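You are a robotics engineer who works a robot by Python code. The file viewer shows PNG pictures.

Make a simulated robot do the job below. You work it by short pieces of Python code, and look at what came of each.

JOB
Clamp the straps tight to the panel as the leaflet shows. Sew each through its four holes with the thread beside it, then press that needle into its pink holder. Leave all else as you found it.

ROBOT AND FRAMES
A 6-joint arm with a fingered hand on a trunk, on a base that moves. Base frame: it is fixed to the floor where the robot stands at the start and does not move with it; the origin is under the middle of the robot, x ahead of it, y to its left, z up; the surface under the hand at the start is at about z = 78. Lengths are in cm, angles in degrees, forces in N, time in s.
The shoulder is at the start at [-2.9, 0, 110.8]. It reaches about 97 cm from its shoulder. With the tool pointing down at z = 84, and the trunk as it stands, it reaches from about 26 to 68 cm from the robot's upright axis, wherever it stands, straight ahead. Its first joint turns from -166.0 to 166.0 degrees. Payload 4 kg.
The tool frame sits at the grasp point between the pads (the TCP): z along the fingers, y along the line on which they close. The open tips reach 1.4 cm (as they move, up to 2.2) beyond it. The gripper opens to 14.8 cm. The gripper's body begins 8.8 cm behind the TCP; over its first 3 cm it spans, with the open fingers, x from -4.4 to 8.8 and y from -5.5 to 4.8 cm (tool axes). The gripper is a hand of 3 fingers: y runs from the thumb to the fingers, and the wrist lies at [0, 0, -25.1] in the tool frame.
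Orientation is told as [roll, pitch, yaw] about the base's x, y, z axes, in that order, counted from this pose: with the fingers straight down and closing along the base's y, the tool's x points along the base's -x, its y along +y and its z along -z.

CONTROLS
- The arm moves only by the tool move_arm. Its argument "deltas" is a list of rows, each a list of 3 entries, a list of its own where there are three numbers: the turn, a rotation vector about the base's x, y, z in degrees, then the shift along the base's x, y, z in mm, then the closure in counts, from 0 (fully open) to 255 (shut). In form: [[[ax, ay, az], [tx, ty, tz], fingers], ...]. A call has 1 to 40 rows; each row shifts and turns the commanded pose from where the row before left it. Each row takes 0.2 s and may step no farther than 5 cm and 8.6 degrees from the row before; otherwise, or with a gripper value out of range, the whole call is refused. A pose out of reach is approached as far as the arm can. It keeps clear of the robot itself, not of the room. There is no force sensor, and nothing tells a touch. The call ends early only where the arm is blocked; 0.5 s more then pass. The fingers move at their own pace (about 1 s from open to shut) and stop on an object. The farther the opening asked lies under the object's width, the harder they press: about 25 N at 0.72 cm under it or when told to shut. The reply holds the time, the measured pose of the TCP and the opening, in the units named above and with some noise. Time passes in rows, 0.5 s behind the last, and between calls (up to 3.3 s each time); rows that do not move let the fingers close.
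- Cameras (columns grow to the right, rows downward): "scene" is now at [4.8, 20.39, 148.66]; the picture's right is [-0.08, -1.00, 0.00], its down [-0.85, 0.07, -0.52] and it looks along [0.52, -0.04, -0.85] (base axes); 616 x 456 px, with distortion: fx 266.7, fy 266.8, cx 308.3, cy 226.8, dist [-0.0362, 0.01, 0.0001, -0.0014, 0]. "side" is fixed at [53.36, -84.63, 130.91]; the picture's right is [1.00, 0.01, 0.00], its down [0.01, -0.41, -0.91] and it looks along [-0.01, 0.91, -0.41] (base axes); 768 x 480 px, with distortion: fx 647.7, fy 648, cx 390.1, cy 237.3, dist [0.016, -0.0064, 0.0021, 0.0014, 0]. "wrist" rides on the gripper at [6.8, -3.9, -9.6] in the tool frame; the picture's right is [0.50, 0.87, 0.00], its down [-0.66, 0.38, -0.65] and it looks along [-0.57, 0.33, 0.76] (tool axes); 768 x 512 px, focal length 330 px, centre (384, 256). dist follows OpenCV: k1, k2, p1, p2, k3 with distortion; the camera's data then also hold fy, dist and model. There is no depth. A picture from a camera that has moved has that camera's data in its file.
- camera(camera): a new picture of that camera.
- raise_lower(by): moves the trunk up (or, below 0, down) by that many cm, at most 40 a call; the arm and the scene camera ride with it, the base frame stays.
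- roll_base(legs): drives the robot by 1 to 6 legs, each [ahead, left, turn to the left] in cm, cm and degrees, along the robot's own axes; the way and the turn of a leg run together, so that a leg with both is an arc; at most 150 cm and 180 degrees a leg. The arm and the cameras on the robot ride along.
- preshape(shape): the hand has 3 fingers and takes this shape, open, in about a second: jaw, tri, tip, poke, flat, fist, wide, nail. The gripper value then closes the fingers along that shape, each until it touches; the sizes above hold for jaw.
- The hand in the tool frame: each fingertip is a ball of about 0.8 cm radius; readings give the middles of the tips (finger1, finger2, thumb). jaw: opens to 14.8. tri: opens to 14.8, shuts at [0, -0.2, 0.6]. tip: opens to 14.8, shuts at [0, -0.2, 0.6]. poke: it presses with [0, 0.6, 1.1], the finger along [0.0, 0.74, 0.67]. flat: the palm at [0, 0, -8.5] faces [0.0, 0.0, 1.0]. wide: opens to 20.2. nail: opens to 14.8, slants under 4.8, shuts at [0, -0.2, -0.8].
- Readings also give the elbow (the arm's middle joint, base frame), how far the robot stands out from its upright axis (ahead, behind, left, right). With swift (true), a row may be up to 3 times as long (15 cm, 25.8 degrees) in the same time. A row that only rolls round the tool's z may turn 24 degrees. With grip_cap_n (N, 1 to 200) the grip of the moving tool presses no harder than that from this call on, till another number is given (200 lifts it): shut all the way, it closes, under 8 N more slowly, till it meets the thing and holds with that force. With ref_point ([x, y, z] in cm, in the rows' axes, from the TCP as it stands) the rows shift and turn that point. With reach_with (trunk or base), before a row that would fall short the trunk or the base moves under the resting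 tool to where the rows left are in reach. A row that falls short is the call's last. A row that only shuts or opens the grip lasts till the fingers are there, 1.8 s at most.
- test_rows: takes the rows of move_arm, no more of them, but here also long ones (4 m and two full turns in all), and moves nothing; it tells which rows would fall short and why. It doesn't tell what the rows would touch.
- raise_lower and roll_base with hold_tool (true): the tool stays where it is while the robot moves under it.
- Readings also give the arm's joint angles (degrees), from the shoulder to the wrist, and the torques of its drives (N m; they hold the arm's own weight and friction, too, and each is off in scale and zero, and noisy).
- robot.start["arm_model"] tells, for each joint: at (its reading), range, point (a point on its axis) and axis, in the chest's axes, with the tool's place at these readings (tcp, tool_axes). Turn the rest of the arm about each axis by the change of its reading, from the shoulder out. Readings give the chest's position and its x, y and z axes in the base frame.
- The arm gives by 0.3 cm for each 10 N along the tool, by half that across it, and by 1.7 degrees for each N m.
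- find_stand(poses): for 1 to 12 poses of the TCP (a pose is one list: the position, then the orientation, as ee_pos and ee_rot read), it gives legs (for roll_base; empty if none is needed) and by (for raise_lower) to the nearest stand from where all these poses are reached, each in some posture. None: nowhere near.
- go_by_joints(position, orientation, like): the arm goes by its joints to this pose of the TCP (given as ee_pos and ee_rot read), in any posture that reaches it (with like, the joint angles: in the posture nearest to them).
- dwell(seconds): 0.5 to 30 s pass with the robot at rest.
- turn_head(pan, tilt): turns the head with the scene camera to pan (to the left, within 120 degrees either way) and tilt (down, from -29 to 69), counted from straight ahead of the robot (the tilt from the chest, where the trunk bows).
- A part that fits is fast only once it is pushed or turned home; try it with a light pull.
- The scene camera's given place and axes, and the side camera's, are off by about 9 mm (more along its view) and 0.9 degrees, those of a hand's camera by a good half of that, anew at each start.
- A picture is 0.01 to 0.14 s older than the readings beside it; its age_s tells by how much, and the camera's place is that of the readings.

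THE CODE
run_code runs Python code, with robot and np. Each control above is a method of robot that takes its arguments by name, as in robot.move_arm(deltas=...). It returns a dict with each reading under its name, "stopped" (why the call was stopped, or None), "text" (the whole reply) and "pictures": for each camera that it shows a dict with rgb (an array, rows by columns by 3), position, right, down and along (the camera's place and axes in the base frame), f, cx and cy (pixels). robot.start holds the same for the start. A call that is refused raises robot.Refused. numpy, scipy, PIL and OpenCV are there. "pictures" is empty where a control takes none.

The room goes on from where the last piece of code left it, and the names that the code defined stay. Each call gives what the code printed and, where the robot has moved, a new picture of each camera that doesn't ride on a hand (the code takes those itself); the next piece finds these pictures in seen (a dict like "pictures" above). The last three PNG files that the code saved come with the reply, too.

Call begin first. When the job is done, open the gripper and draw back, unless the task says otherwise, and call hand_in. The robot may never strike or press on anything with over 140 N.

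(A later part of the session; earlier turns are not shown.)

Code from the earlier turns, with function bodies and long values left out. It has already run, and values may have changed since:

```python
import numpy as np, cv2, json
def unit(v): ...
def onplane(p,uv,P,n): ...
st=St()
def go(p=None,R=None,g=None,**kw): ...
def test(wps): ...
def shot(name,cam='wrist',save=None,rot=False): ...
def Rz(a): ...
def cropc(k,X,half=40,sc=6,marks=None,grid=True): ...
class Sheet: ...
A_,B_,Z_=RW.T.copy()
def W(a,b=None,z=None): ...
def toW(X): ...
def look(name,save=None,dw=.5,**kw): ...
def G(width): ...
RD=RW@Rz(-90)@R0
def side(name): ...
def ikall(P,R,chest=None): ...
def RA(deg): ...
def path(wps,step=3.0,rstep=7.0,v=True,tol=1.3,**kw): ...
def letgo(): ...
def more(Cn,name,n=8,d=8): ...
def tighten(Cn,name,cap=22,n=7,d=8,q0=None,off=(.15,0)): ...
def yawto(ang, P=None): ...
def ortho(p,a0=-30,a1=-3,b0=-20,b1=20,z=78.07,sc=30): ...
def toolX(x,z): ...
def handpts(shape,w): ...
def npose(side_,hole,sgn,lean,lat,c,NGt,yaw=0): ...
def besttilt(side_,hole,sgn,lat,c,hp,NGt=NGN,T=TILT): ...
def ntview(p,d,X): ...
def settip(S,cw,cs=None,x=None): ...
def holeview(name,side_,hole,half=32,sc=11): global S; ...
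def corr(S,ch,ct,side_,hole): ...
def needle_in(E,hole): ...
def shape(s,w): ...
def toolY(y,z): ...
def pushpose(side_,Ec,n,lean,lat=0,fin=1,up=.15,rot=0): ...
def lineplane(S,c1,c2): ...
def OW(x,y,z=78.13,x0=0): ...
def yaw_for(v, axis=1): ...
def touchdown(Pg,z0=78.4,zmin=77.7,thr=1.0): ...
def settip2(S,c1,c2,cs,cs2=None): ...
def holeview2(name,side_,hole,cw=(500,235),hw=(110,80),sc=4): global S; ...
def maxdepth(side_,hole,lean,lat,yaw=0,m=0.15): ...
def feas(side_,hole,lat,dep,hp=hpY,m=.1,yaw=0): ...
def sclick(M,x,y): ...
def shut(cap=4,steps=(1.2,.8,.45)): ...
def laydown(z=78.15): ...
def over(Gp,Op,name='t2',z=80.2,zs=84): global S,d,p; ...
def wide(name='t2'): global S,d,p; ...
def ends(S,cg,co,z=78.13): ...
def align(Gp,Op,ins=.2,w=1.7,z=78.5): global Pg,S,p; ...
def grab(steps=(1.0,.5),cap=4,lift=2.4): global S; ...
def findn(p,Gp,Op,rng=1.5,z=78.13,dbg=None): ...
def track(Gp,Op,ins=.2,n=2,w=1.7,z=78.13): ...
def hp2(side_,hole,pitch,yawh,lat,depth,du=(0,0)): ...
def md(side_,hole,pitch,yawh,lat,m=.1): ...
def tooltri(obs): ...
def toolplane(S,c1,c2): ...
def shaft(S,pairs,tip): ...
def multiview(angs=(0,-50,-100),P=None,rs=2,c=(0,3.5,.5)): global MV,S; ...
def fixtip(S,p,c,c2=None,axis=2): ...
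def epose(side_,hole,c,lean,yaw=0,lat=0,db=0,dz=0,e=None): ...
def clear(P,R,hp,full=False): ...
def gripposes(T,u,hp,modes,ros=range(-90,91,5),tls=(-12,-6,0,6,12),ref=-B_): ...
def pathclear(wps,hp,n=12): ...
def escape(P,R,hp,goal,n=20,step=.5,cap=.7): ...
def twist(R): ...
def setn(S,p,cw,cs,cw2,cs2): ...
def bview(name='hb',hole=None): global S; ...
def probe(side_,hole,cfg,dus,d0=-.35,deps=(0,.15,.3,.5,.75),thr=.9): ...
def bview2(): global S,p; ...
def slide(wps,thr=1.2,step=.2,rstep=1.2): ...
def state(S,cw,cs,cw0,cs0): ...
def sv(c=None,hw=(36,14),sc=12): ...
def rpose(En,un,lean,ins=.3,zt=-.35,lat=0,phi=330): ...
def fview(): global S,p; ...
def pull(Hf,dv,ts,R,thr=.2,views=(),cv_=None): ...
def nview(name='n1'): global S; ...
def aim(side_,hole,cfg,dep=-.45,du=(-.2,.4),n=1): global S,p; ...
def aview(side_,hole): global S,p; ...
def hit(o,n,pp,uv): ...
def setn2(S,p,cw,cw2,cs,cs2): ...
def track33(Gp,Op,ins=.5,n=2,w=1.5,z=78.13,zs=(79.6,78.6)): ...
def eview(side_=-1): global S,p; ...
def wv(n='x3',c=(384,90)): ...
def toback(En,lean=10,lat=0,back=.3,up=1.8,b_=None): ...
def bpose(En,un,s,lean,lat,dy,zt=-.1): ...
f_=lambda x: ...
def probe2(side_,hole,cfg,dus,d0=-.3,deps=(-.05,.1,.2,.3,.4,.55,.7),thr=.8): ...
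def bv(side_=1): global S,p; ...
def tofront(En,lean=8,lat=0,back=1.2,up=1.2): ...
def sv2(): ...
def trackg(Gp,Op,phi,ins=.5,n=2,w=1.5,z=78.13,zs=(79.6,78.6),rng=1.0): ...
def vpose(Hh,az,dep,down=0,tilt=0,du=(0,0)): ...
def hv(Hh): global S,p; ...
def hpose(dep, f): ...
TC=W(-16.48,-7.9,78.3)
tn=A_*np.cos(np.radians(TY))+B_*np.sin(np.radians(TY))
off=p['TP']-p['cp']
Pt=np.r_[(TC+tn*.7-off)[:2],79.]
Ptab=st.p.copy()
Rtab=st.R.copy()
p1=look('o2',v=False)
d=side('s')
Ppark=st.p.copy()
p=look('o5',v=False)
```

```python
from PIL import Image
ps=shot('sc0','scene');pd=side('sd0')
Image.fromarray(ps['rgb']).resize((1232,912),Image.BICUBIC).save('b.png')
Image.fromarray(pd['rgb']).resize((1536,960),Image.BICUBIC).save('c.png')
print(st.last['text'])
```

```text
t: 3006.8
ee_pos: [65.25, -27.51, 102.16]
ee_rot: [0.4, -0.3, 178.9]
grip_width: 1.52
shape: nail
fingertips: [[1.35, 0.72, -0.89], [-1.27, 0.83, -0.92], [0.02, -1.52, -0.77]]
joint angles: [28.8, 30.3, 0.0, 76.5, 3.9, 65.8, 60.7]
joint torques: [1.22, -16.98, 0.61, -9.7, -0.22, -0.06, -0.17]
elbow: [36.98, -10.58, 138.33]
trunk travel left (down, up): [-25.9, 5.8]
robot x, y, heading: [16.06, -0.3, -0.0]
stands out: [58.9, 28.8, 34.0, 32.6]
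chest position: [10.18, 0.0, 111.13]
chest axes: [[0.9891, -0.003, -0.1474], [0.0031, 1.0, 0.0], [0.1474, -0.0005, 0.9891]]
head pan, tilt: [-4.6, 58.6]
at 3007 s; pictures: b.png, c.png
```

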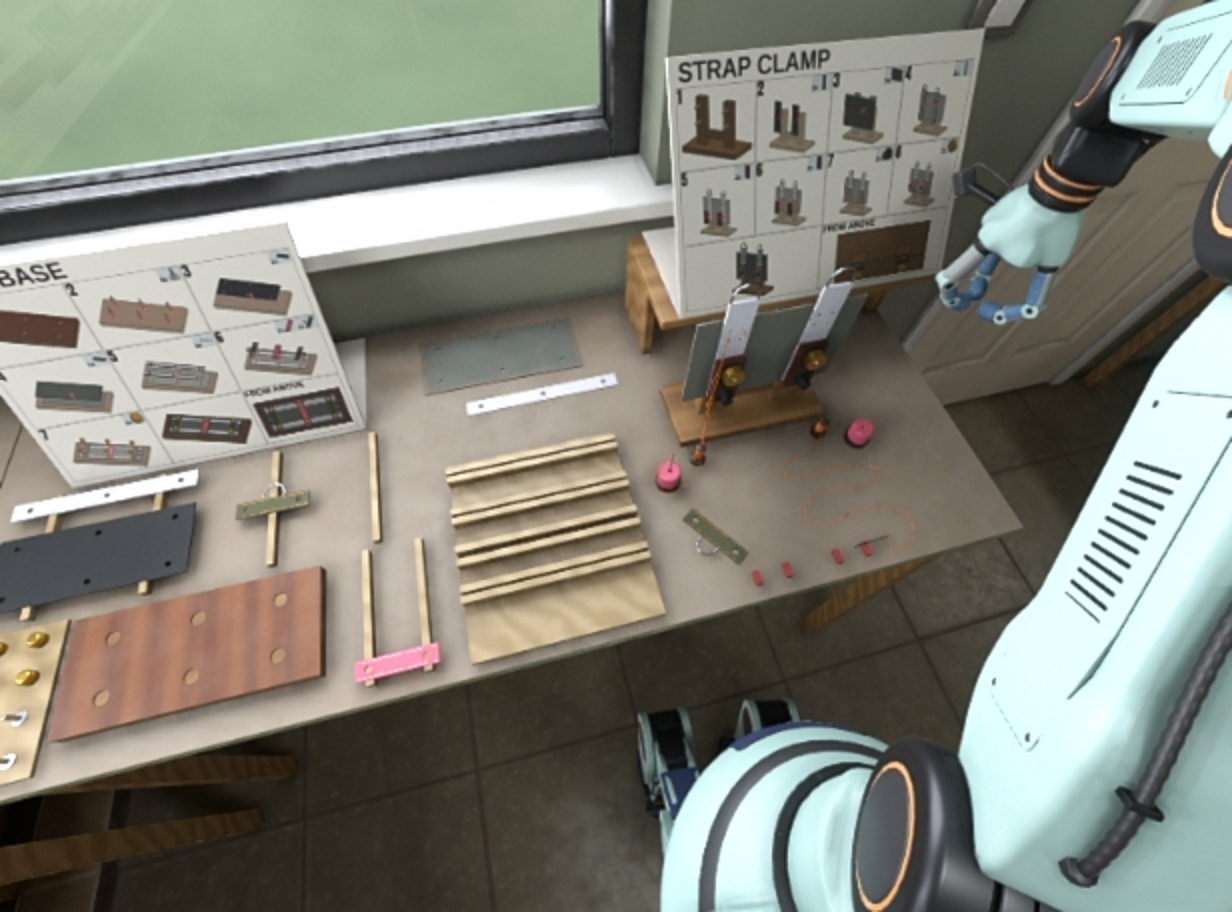

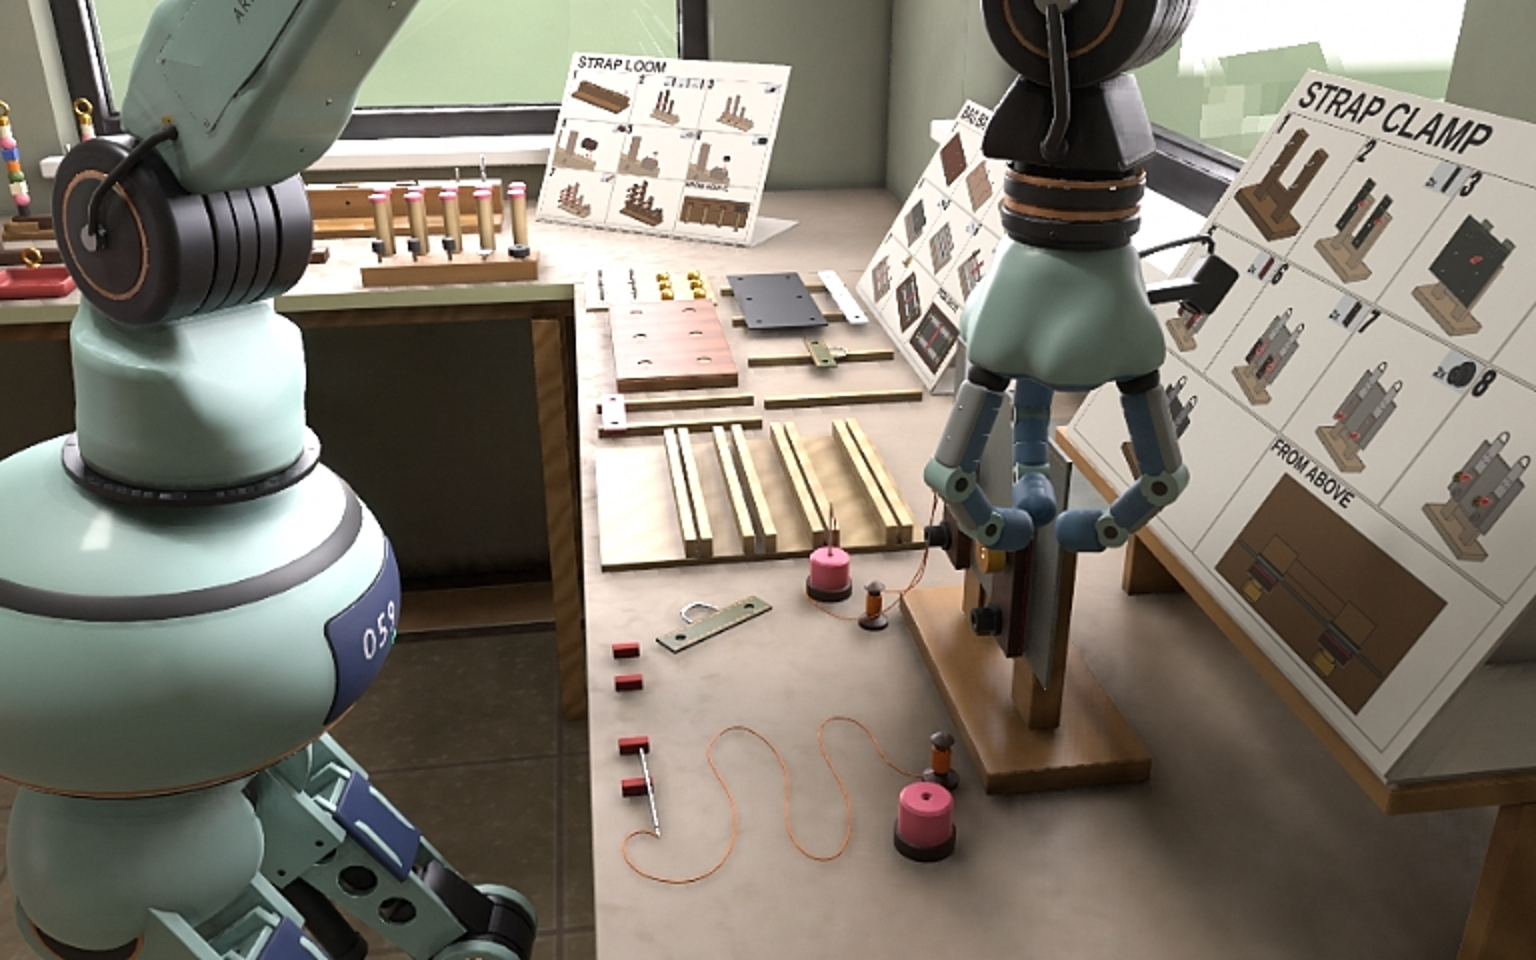

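```python
go(W(-14,-18,100),Rz(-70)@RD,v=False)
print(test([(W(-24.9,-12.3,84),Rz(-25)@RD),(W(-24.9,-12.3,77.9),Rz(-25)@RD)]))
print(ikall(W(-24.9,-12.3,77.9),Rz(-25)@RD))
go(W(-24.9,-12.3,82.5),Rz(-25)@RD)
p=look('t3');d=side('t3s')
Ee=W(-24.97,-12.76,78.1);Tt=W(-25.61,-5.79,79.63)
S=Sheet([cropc(p,(384,200),(146.67,106.67),3,marks=[Ee,Tt]),cropc(d,(Ee+Tt)/2,(55,40),8,marks=[Ee,Tt])],'a.png')
```

```text
every row is in reach
fingertips at the last pose, as now bent (base frame): [[46.0, -20.1, 78.9], [45.4, -22.7, 79.0], [43.5, -20.8, 78.8]]
[array([  32.25,   34.47,    0.  ,  127.22, -157.76,  -11.99,  141.51]), array([ 32.25,  34.48,   0.  , 127.23,  22.28,  11.98, -38.53])]
t3010 pos [ 45.09 -21.01  82.6 ] rot [   0.3   -0.2 -106. ] err [ 0.01 -0.21  0.1 ] [-0.27 -0.23 -0.55] w 1.52 q [33.0, 27.1, 0.0, 128.6, 15.2, 17.4, -31.3] 
loc n 7 corr [-0.01  0.02 -0.01  0.03  0.01 -0.02] tool W [-24.88 -12.41  82.6 ] vs cmd [ 0.02 -0.11  0.1 ] [-0.18 -0.12 -0.46]
at 3011 s; pictures: scene, side, a.png
```

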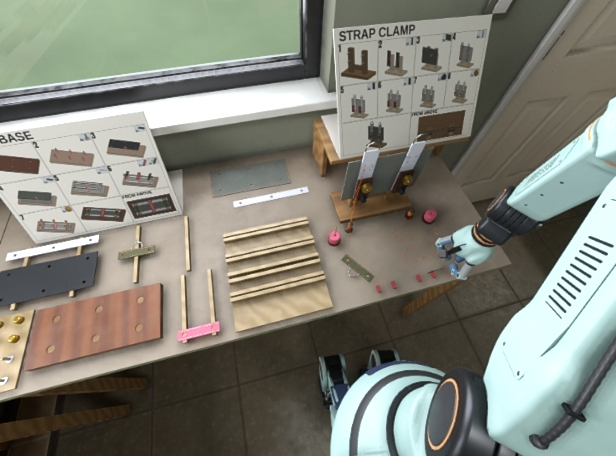

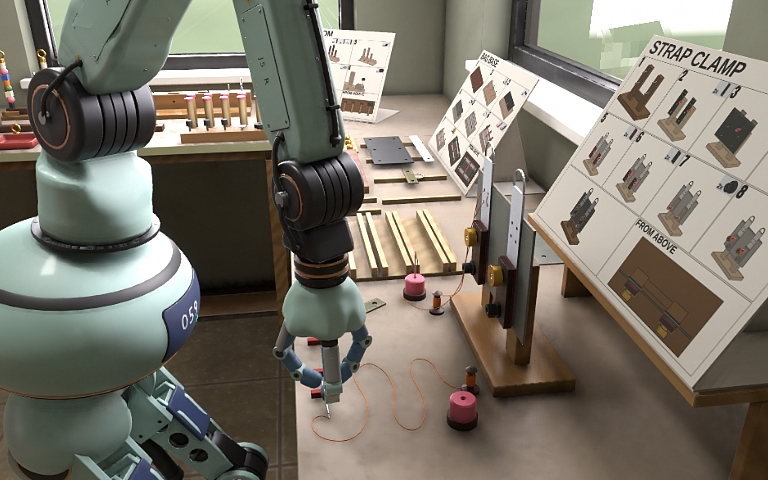

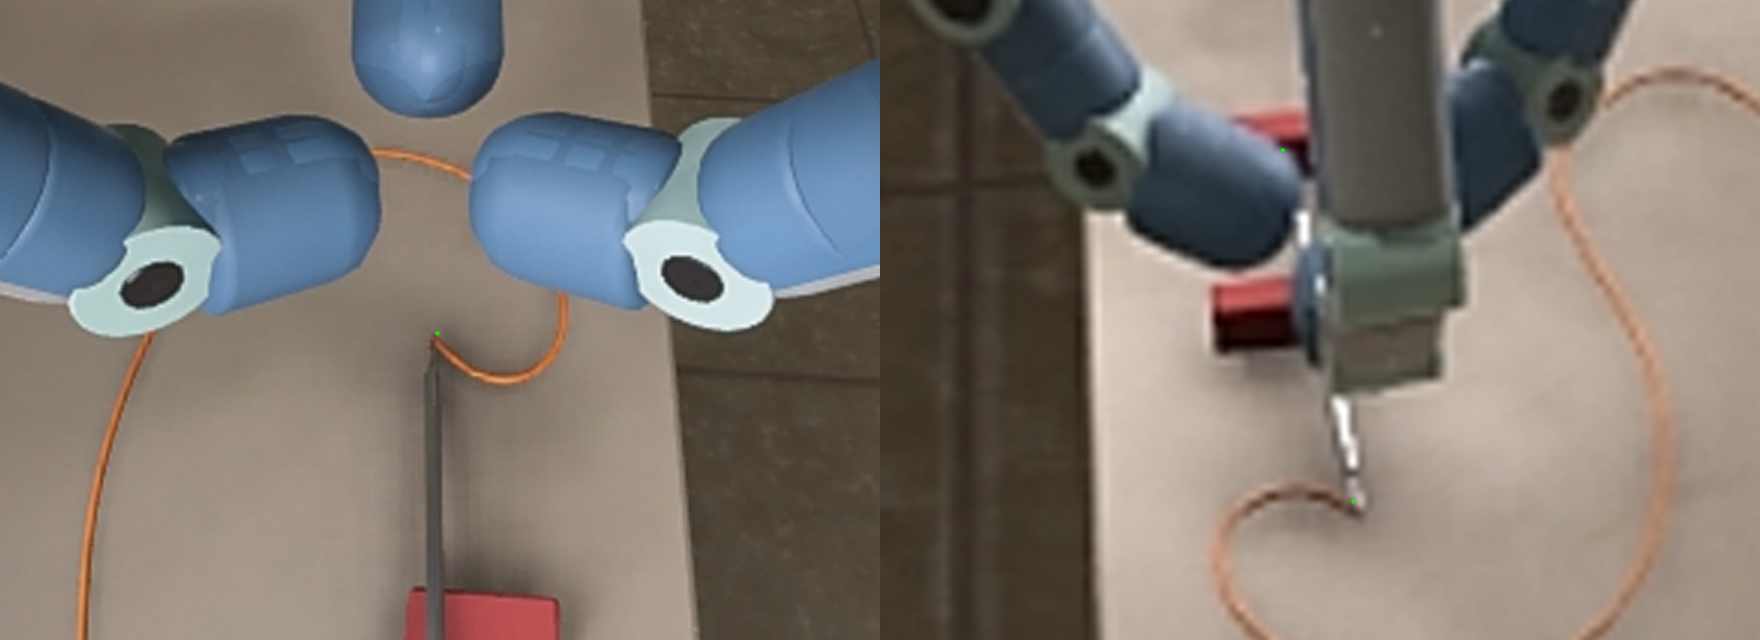

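```python
Gp=onplane(*S(435,340),W(0,0,78.1),Z_);Op=onplane(*S(435,630),W(0,0,79.2),Z_);print(toW(Gp),toW(Op))
v=unit((Op-Gp)*[1,1,0]);print(yaw_for(v)-120)
Pg=Gp+v*.7-(p['TP']-p['cp'])
go(np.r_[Pg[:2],79.6],Rz(yaw_for(v)-120)@RD,G(1.4),step=1.5)
p=look('t3');d=side('t3s')
S=Sheet([cropc(p,(384,200),(146.67,106.67),3,marks=[Gp,Op,Gp+v*.7]),cropc(d,(Ee+Tt)/2,(55,40),8,marks=[Gp,Op])],'a.png')
```

```text
[-24.95 -12.62  78.1 ] [-25.33  -7.87  79.2 ]
-25.347039061403663
t3011 pos [ 44.71 -20.61  79.81] rot [   0.2   -0.2 -106.1] err [-0.16 -0.27  0.21] [-0.25 -0.14 -0.3 ] w 1.52 q [32.4, 31.4, 0.0, 128.6, 19.5, 13.3, -35.2] 
loc n 9 corr [ 0.02 -0.   -0.   -0.   -0.04  0.02] tool W [-25.11 -11.99  79.74] vs cmd [-0.08 -0.17  0.14] [-0.2  -0.14 -0.22]
at 3012 s; pictures: scene, side, a.png
```

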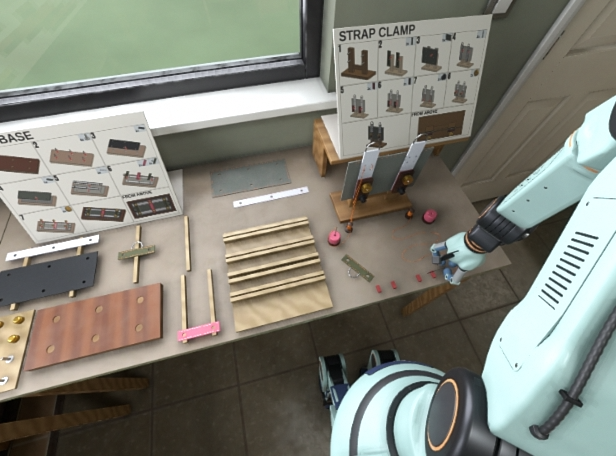

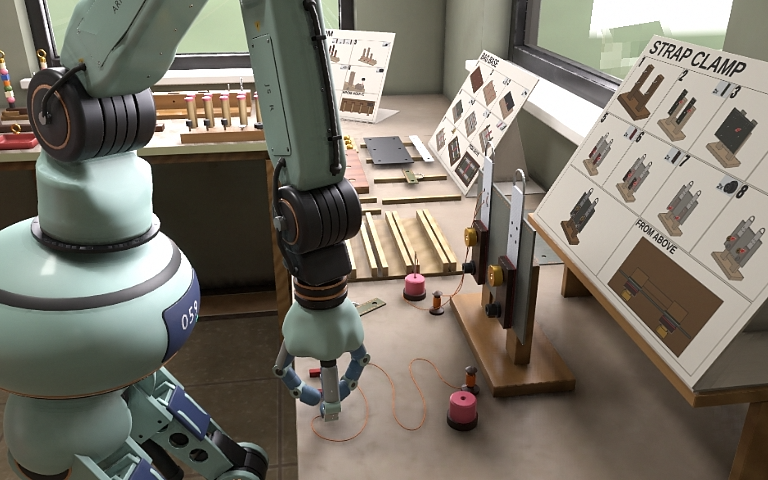

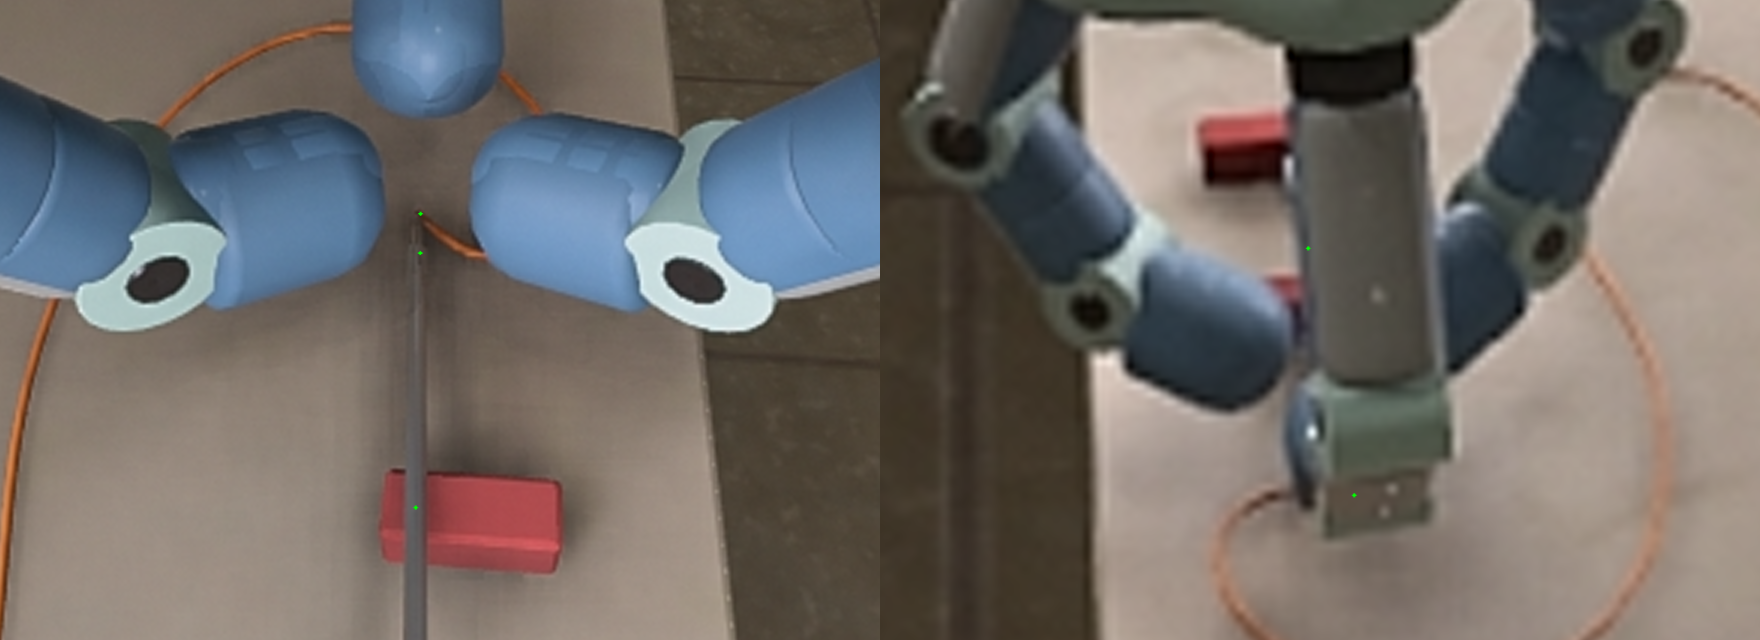

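```python
Pg=Gp+v*.6-(p['TP']-p['cp'])
touchdown(Pg,z0=78.4,zmin=77.85);p=look('t3',v=False);print(toW(p['TP']));shut(5,(1.0,.5));p2=look('t4',v=False)
go(st.p+Z_*2.4,step=.6,v=False);p3=look('t5',v=False);d=side('t5s');print(st.last['fingertips'])
S=Sheet([cropc(p,(384,200),(146.67,106.67),3),cropc(p2,(384,200),(146.67,106.67),3),cropc(p3,(384,200),(146.67,106.67),3),cropc(d,st.p+B_*3,(55,40),8)],'a.png',2)
```

```text
down at 77.85 78.06 [ 0.11 -0.11 -0.21  0.29 -0.02  0.02  0.01] [[1.35, 0.71, -0.91], [-1.37, 0.73, -0.89], [0.02, -1.52, -0.77]]
[-24.96 -12.13  77.97]
0.02 [[0.36, 0.22, -0.79], [-0.95, 0.51, -0.82], [-0.02, -1.07, -0.71]]
[[0.45, 0.22, -1.02], [-0.84, 0.41, -0.86], [0.0, -0.96, -0.9]]
at 3025 s; pictures: scene, side, a.png
```

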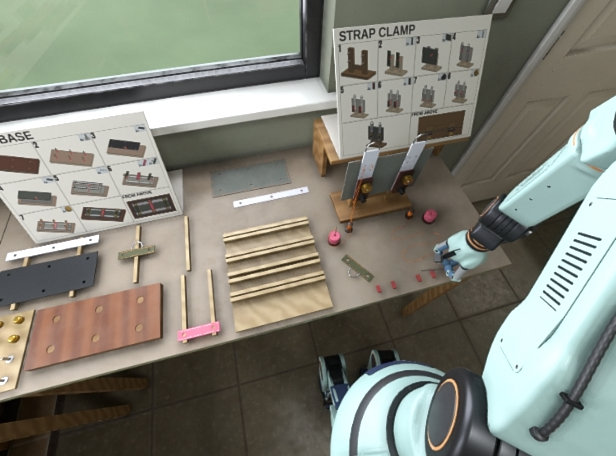

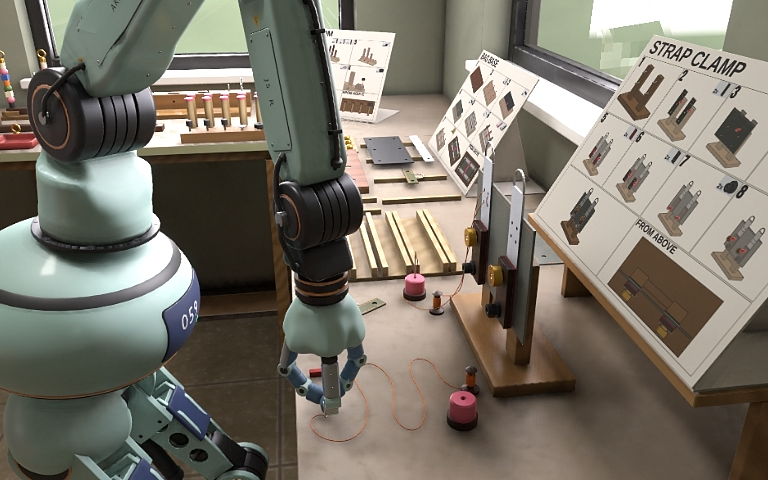

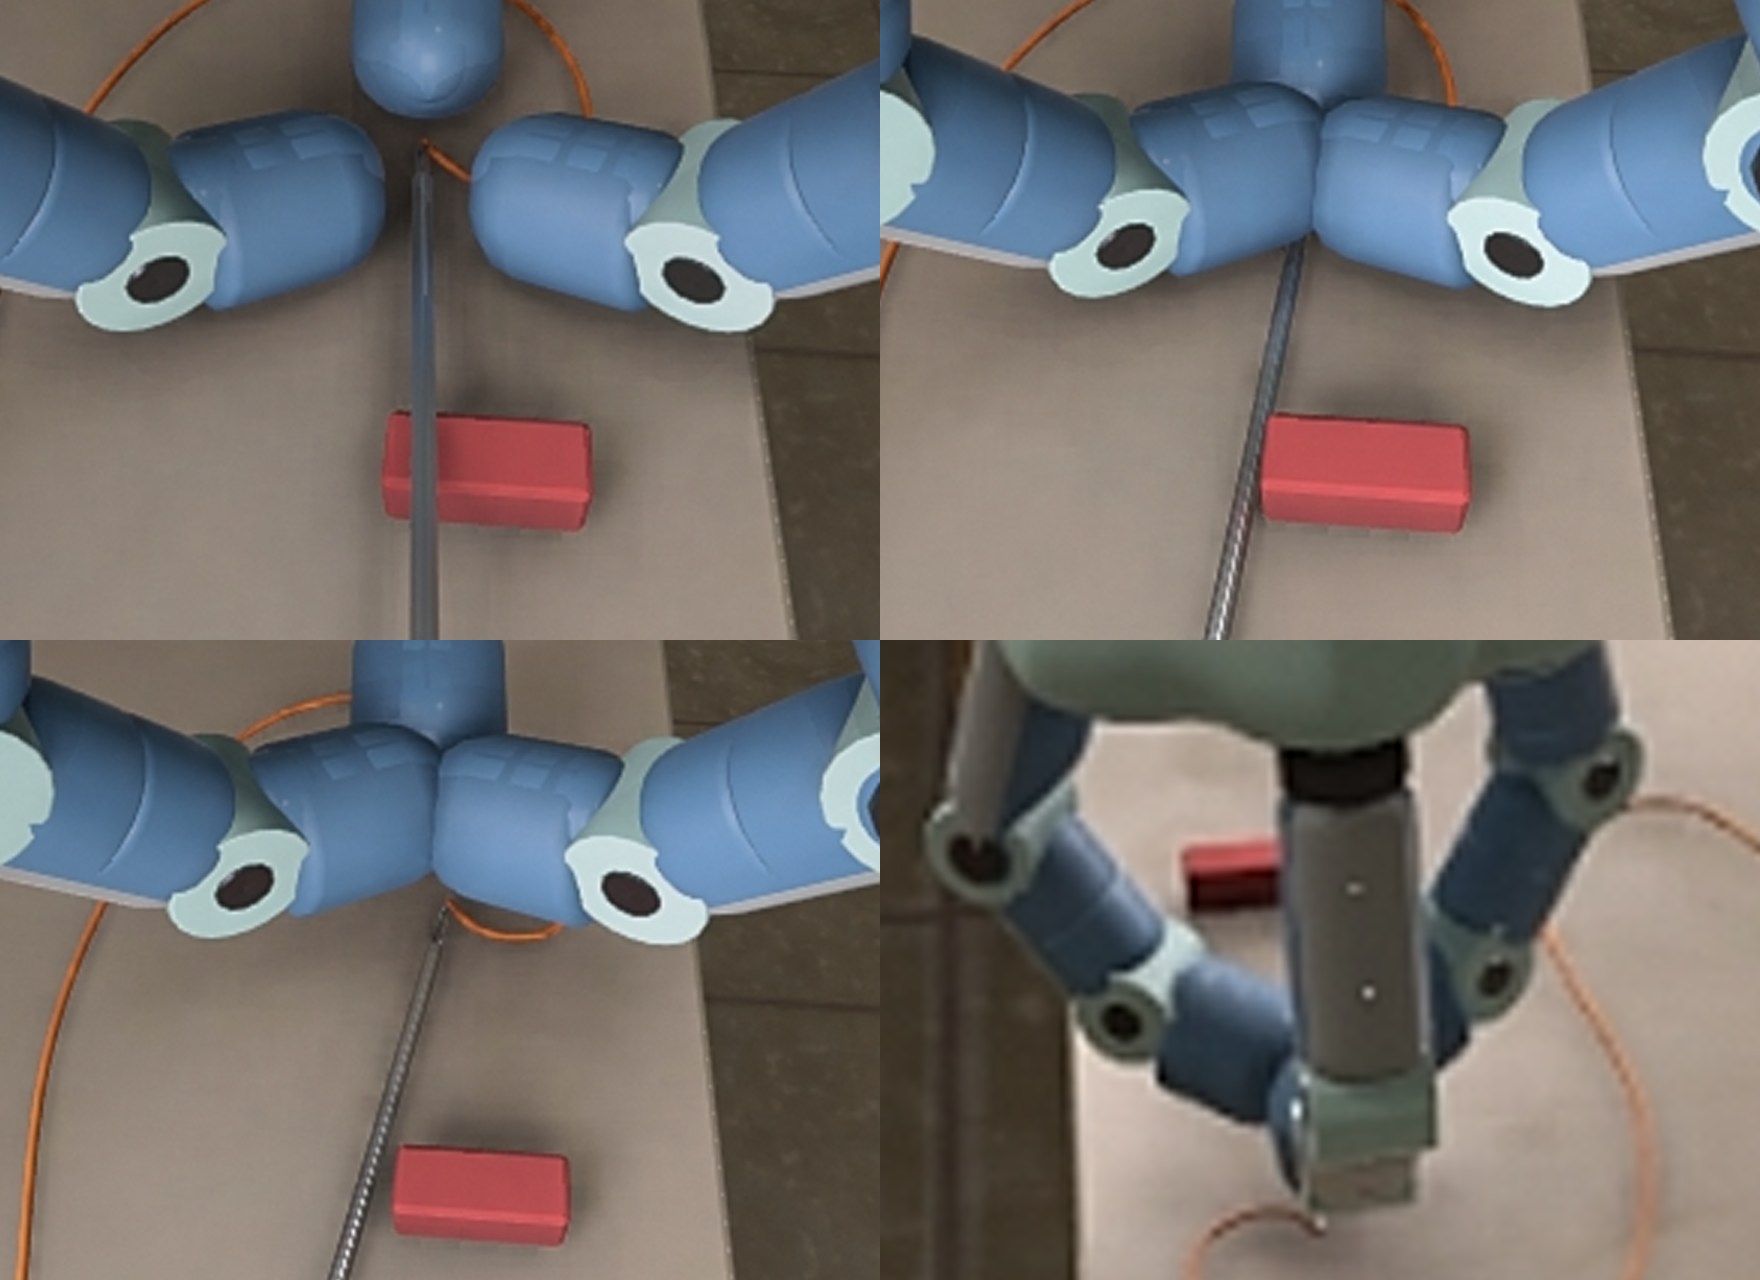

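```python
go(st.p+Z_*2+B_*1.5,g=G(1.4),v=False);p=look('t3');
S=Sheet([cropc(p,(384,200),(220,160),4)],'a.png')
```

```text
loc n 11 corr [ 0.01 -0.   -0.01 -0.01 -0.03  0.01] tool W [-24.97 -10.58  82.34] vs cmd [-0.06 -0.23  0.09] [-0.2  -0.13 -0.21]
at 3030 s; pictures: scene, side, a.png
```

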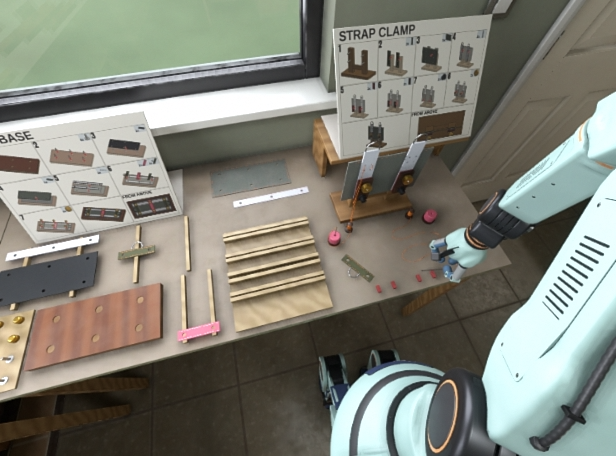

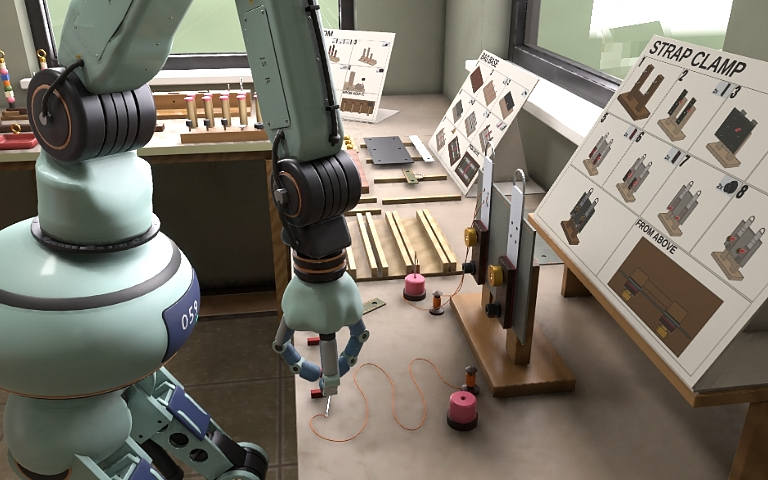

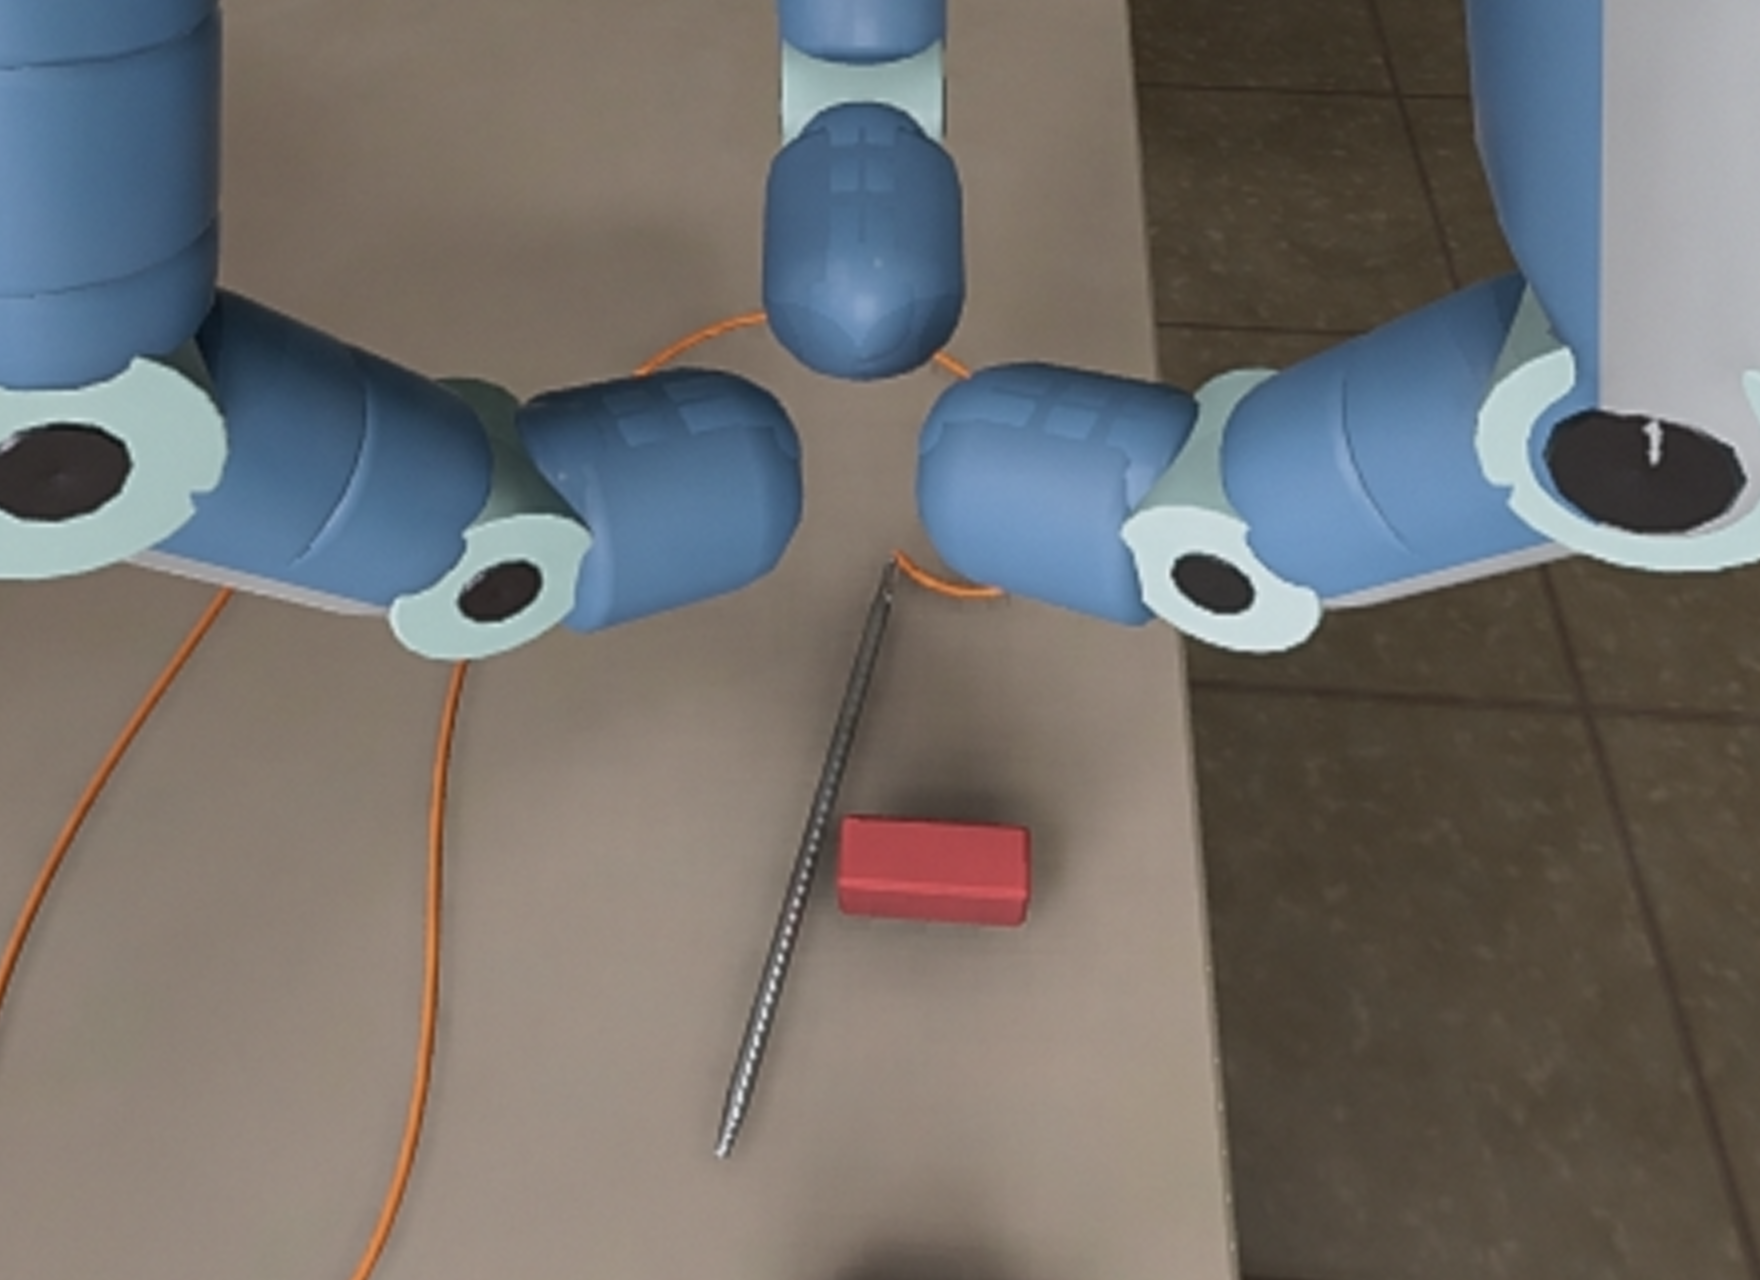

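```python
Gp,Op=ends(S,(897,555),(720,1157));v=unit(Op-Gp)
go(np.r_[(Gp+v*.6-(p['TP']-p['cp']))[:2],80.5],Rz(yaw_for(v)-120)@RD,G(1.4),v=False)
Gp,Op=track33(Gp,Op,ins=.62,w=1.4)
touchdown(st.p,z0=78.2,zmin=77.4);p=look('t3',v=False);print(toW(p['TP']))
S=Sheet([cropc(p,(384,200),(146.67,106.67),3)],'a.png')
```

```text
grip end [-25.23 -12.29  78.13] other [-24.02  -5.24  78.13] len 7.15
findn score 20 dt 0.10 0.07
findn score 19 dt -0.00 0.07
down at 77.65 78.02 [-0.03  2.01 -0.16  1.19 -0.04 -0.1   0.03] [[1.3, 0.64, -0.81], [-1.26, 0.81, -0.74], [0.02, -1.55, -0.79]]
[-25.27 -11.56  77.86]
at 3047 s; pictures: scene, side, a.png
```

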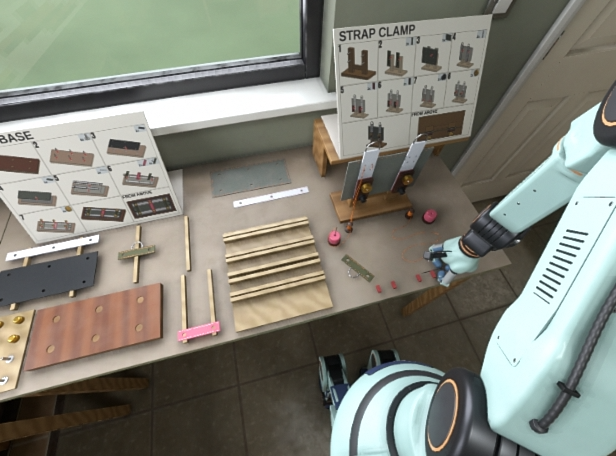

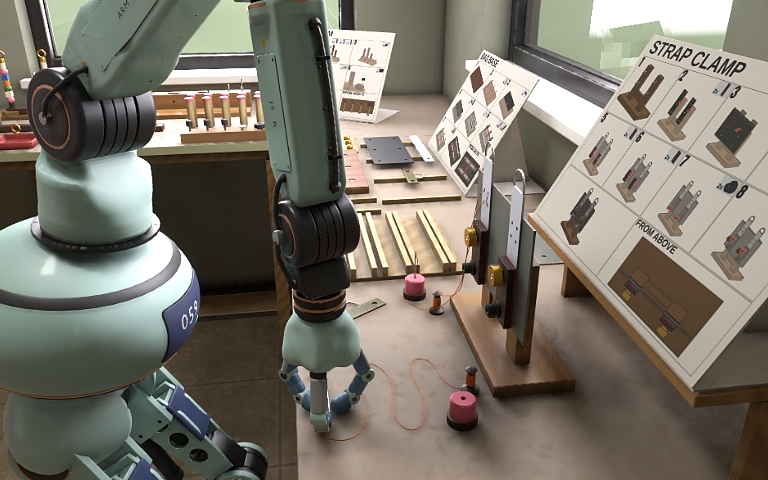

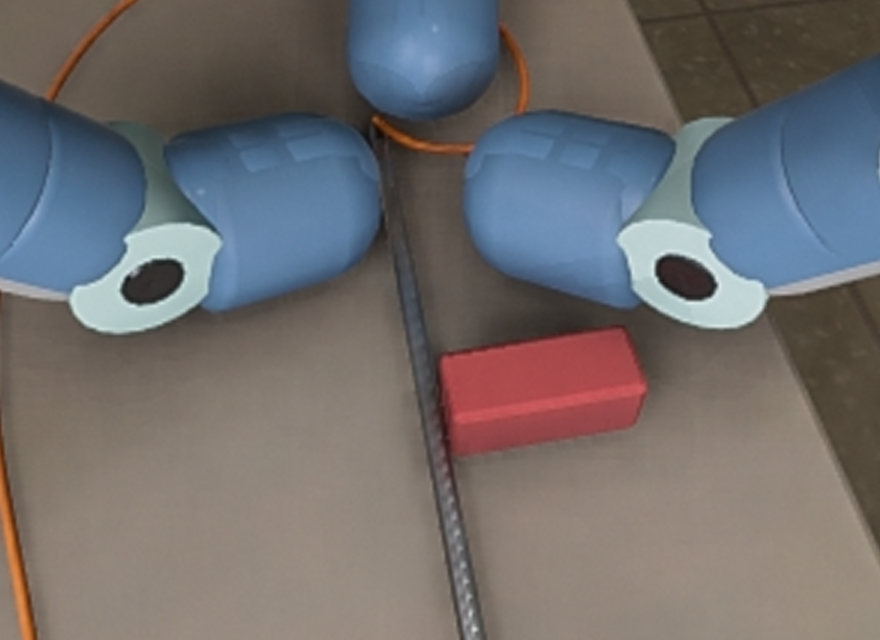

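```python
Gp,Op=ends(S,(376,122),(470,635));v=unit(Op-Gp);Op=Gp+v*7.15;print(yaw_for(v)-120,toW(Gp))
go(st.p+Z_*.9,step=.5,v=False)
Gp,Op=track33(Gp,Op,ins=.62,w=1.4,zs=(78.7,78.4));print(toW(Gp),toW(Op))
p0_=look('t2',v=False)
touchdown(st.p,z0=78.1,zmin=77.4);p=look('t3',v=False);print(toW(p['TP']))
S=Sheet([cropc(p0_,(384,200),(146.67,106.67),3),cropc(p,(384,200),(146.67,106.67),3)],'a.png')
```

```text
grip end [-24.74 -12.36  78.13] other [-24.75  -5.97  78.13] len 6.39
-29.944865265731323 [-24.74 -12.36  78.13]
findn score 16 dt 0.43 -0.20
findn score 18 dt -0.13 0.07
[-25.04 -12.37  78.13] [-24.62  -5.24  78.13]
down at 77.75 78.07 [ 0.5   0.96  0.01  1.74 -0.02  0.17  0.01] [[1.28, 0.7, -0.88], [-1.37, 0.71, -0.8], [0.01, -1.58, -0.81]]
[-25.05 -11.61  77.92]
at 3063 s; pictures: scene, side, a.png
```

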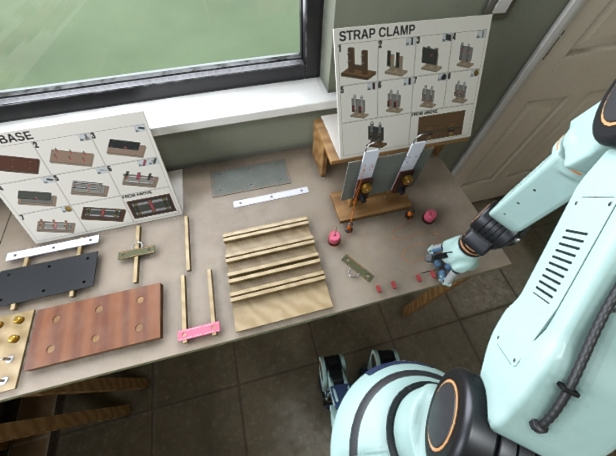

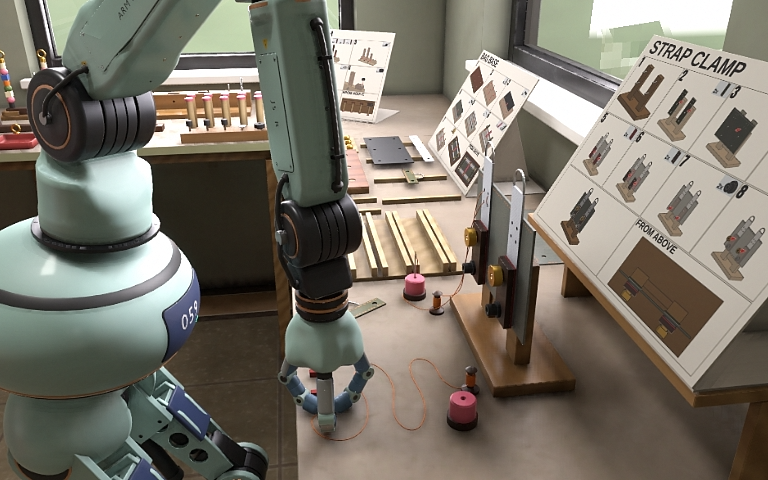

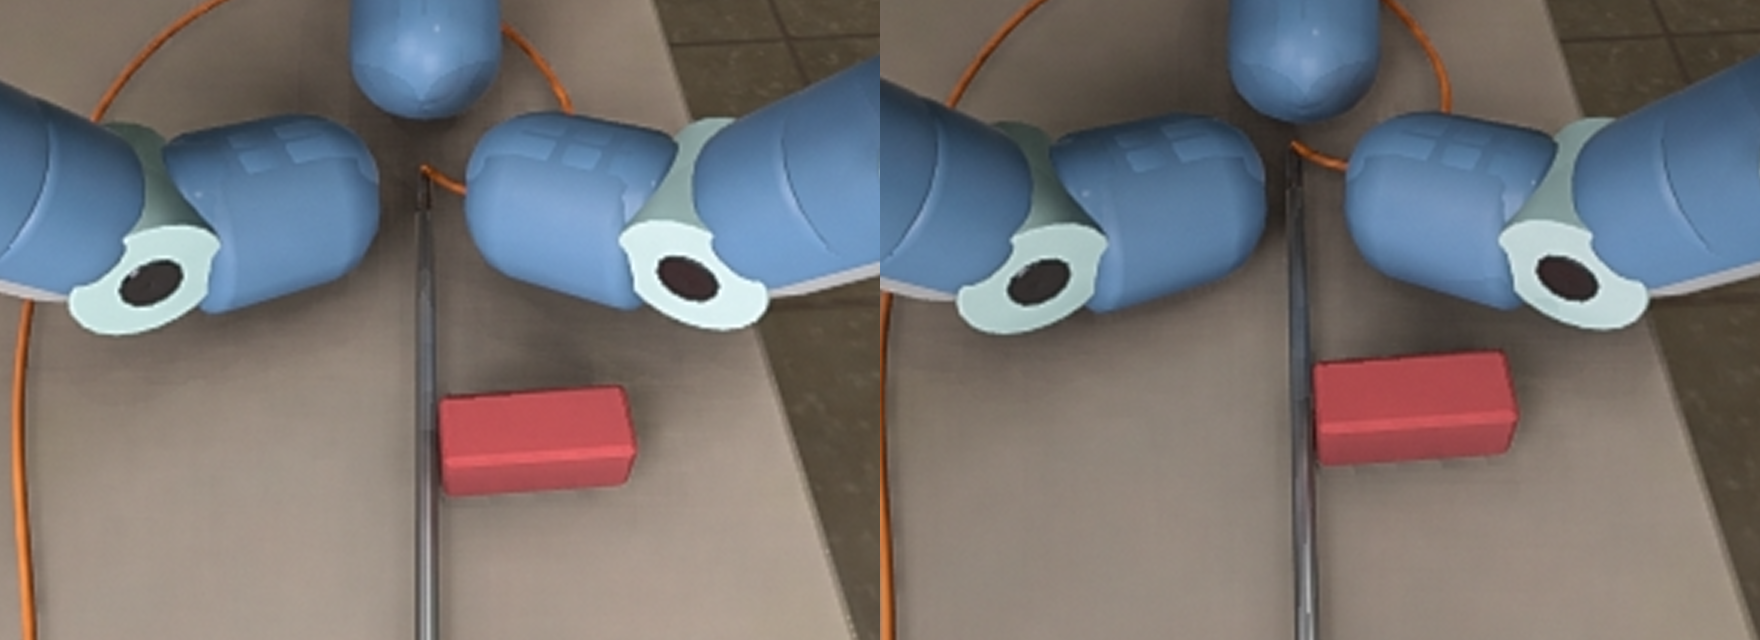

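```python
go(st.p-Z_*.05,v=False);shut(5,());p2=look('t4',v=False)
go(st.p+Z_*2.4,step=.6,v=False);p3=look('t5',v=False);d=side('t5s');print(st.last['fingertips'])
S=Sheet([cropc(p2,(384,200),(146.67,106.67),3),cropc(p3,(384,200),(146.67,106.67),3)],'a.png',2)
```

```text
0.0 [[0.7, 0.43, -0.81], [-0.8, 0.43, -0.78], [0.06, -0.68, -0.82]]
[[0.68, 0.42, -0.68], [-0.54, 0.39, -0.82], [0.01, -0.61, -0.63]]
at 3070 s; pictures: scene, side, a.png
```

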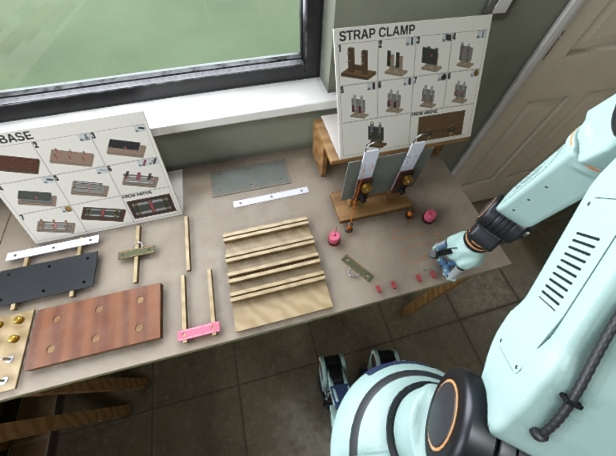

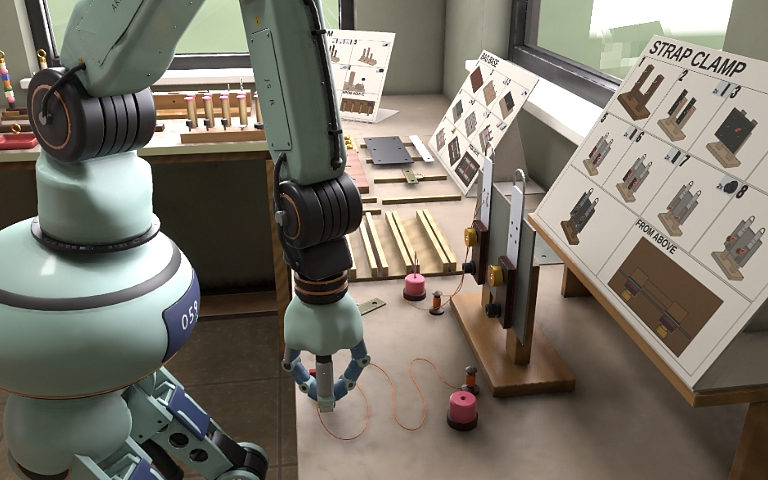

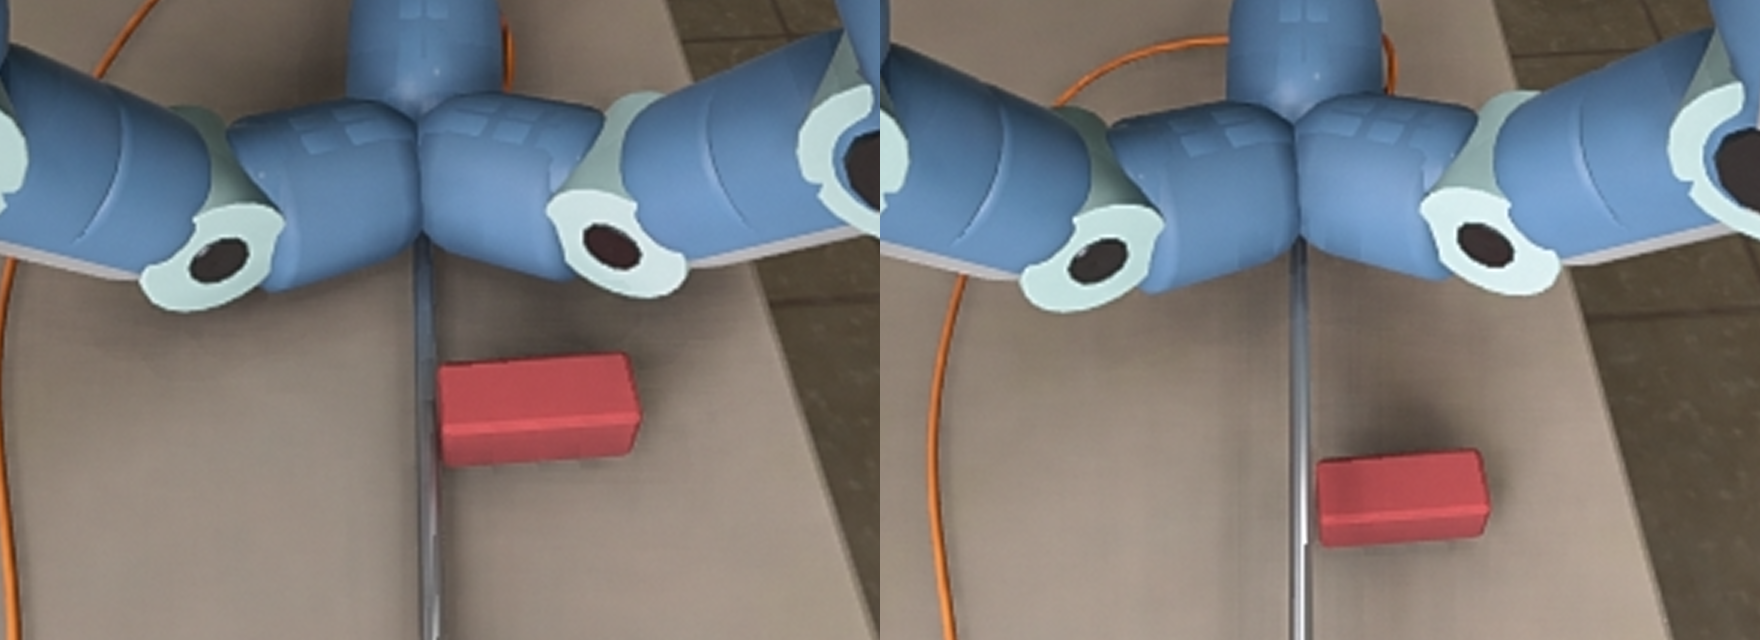

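```python
go(st.p+Z_*3+A_*1,step=.6,v=False);p3=look('t5',v=False);d=side('t5s');ps=shot('sc','scene');print(st.last['fingertips'])
S=Sheet([cropc(p3,(384,200),(293.34,213.34),1.5),cropc(ps,st.p+B_*3,(44,32),10)],'a.png',2)
```

```text
[[0.68, 0.42, -0.68], [-0.54, 0.39, -0.82], [0.01, -0.61, -0.63]]
at 3072 s; pictures: scene, side, a.png
```

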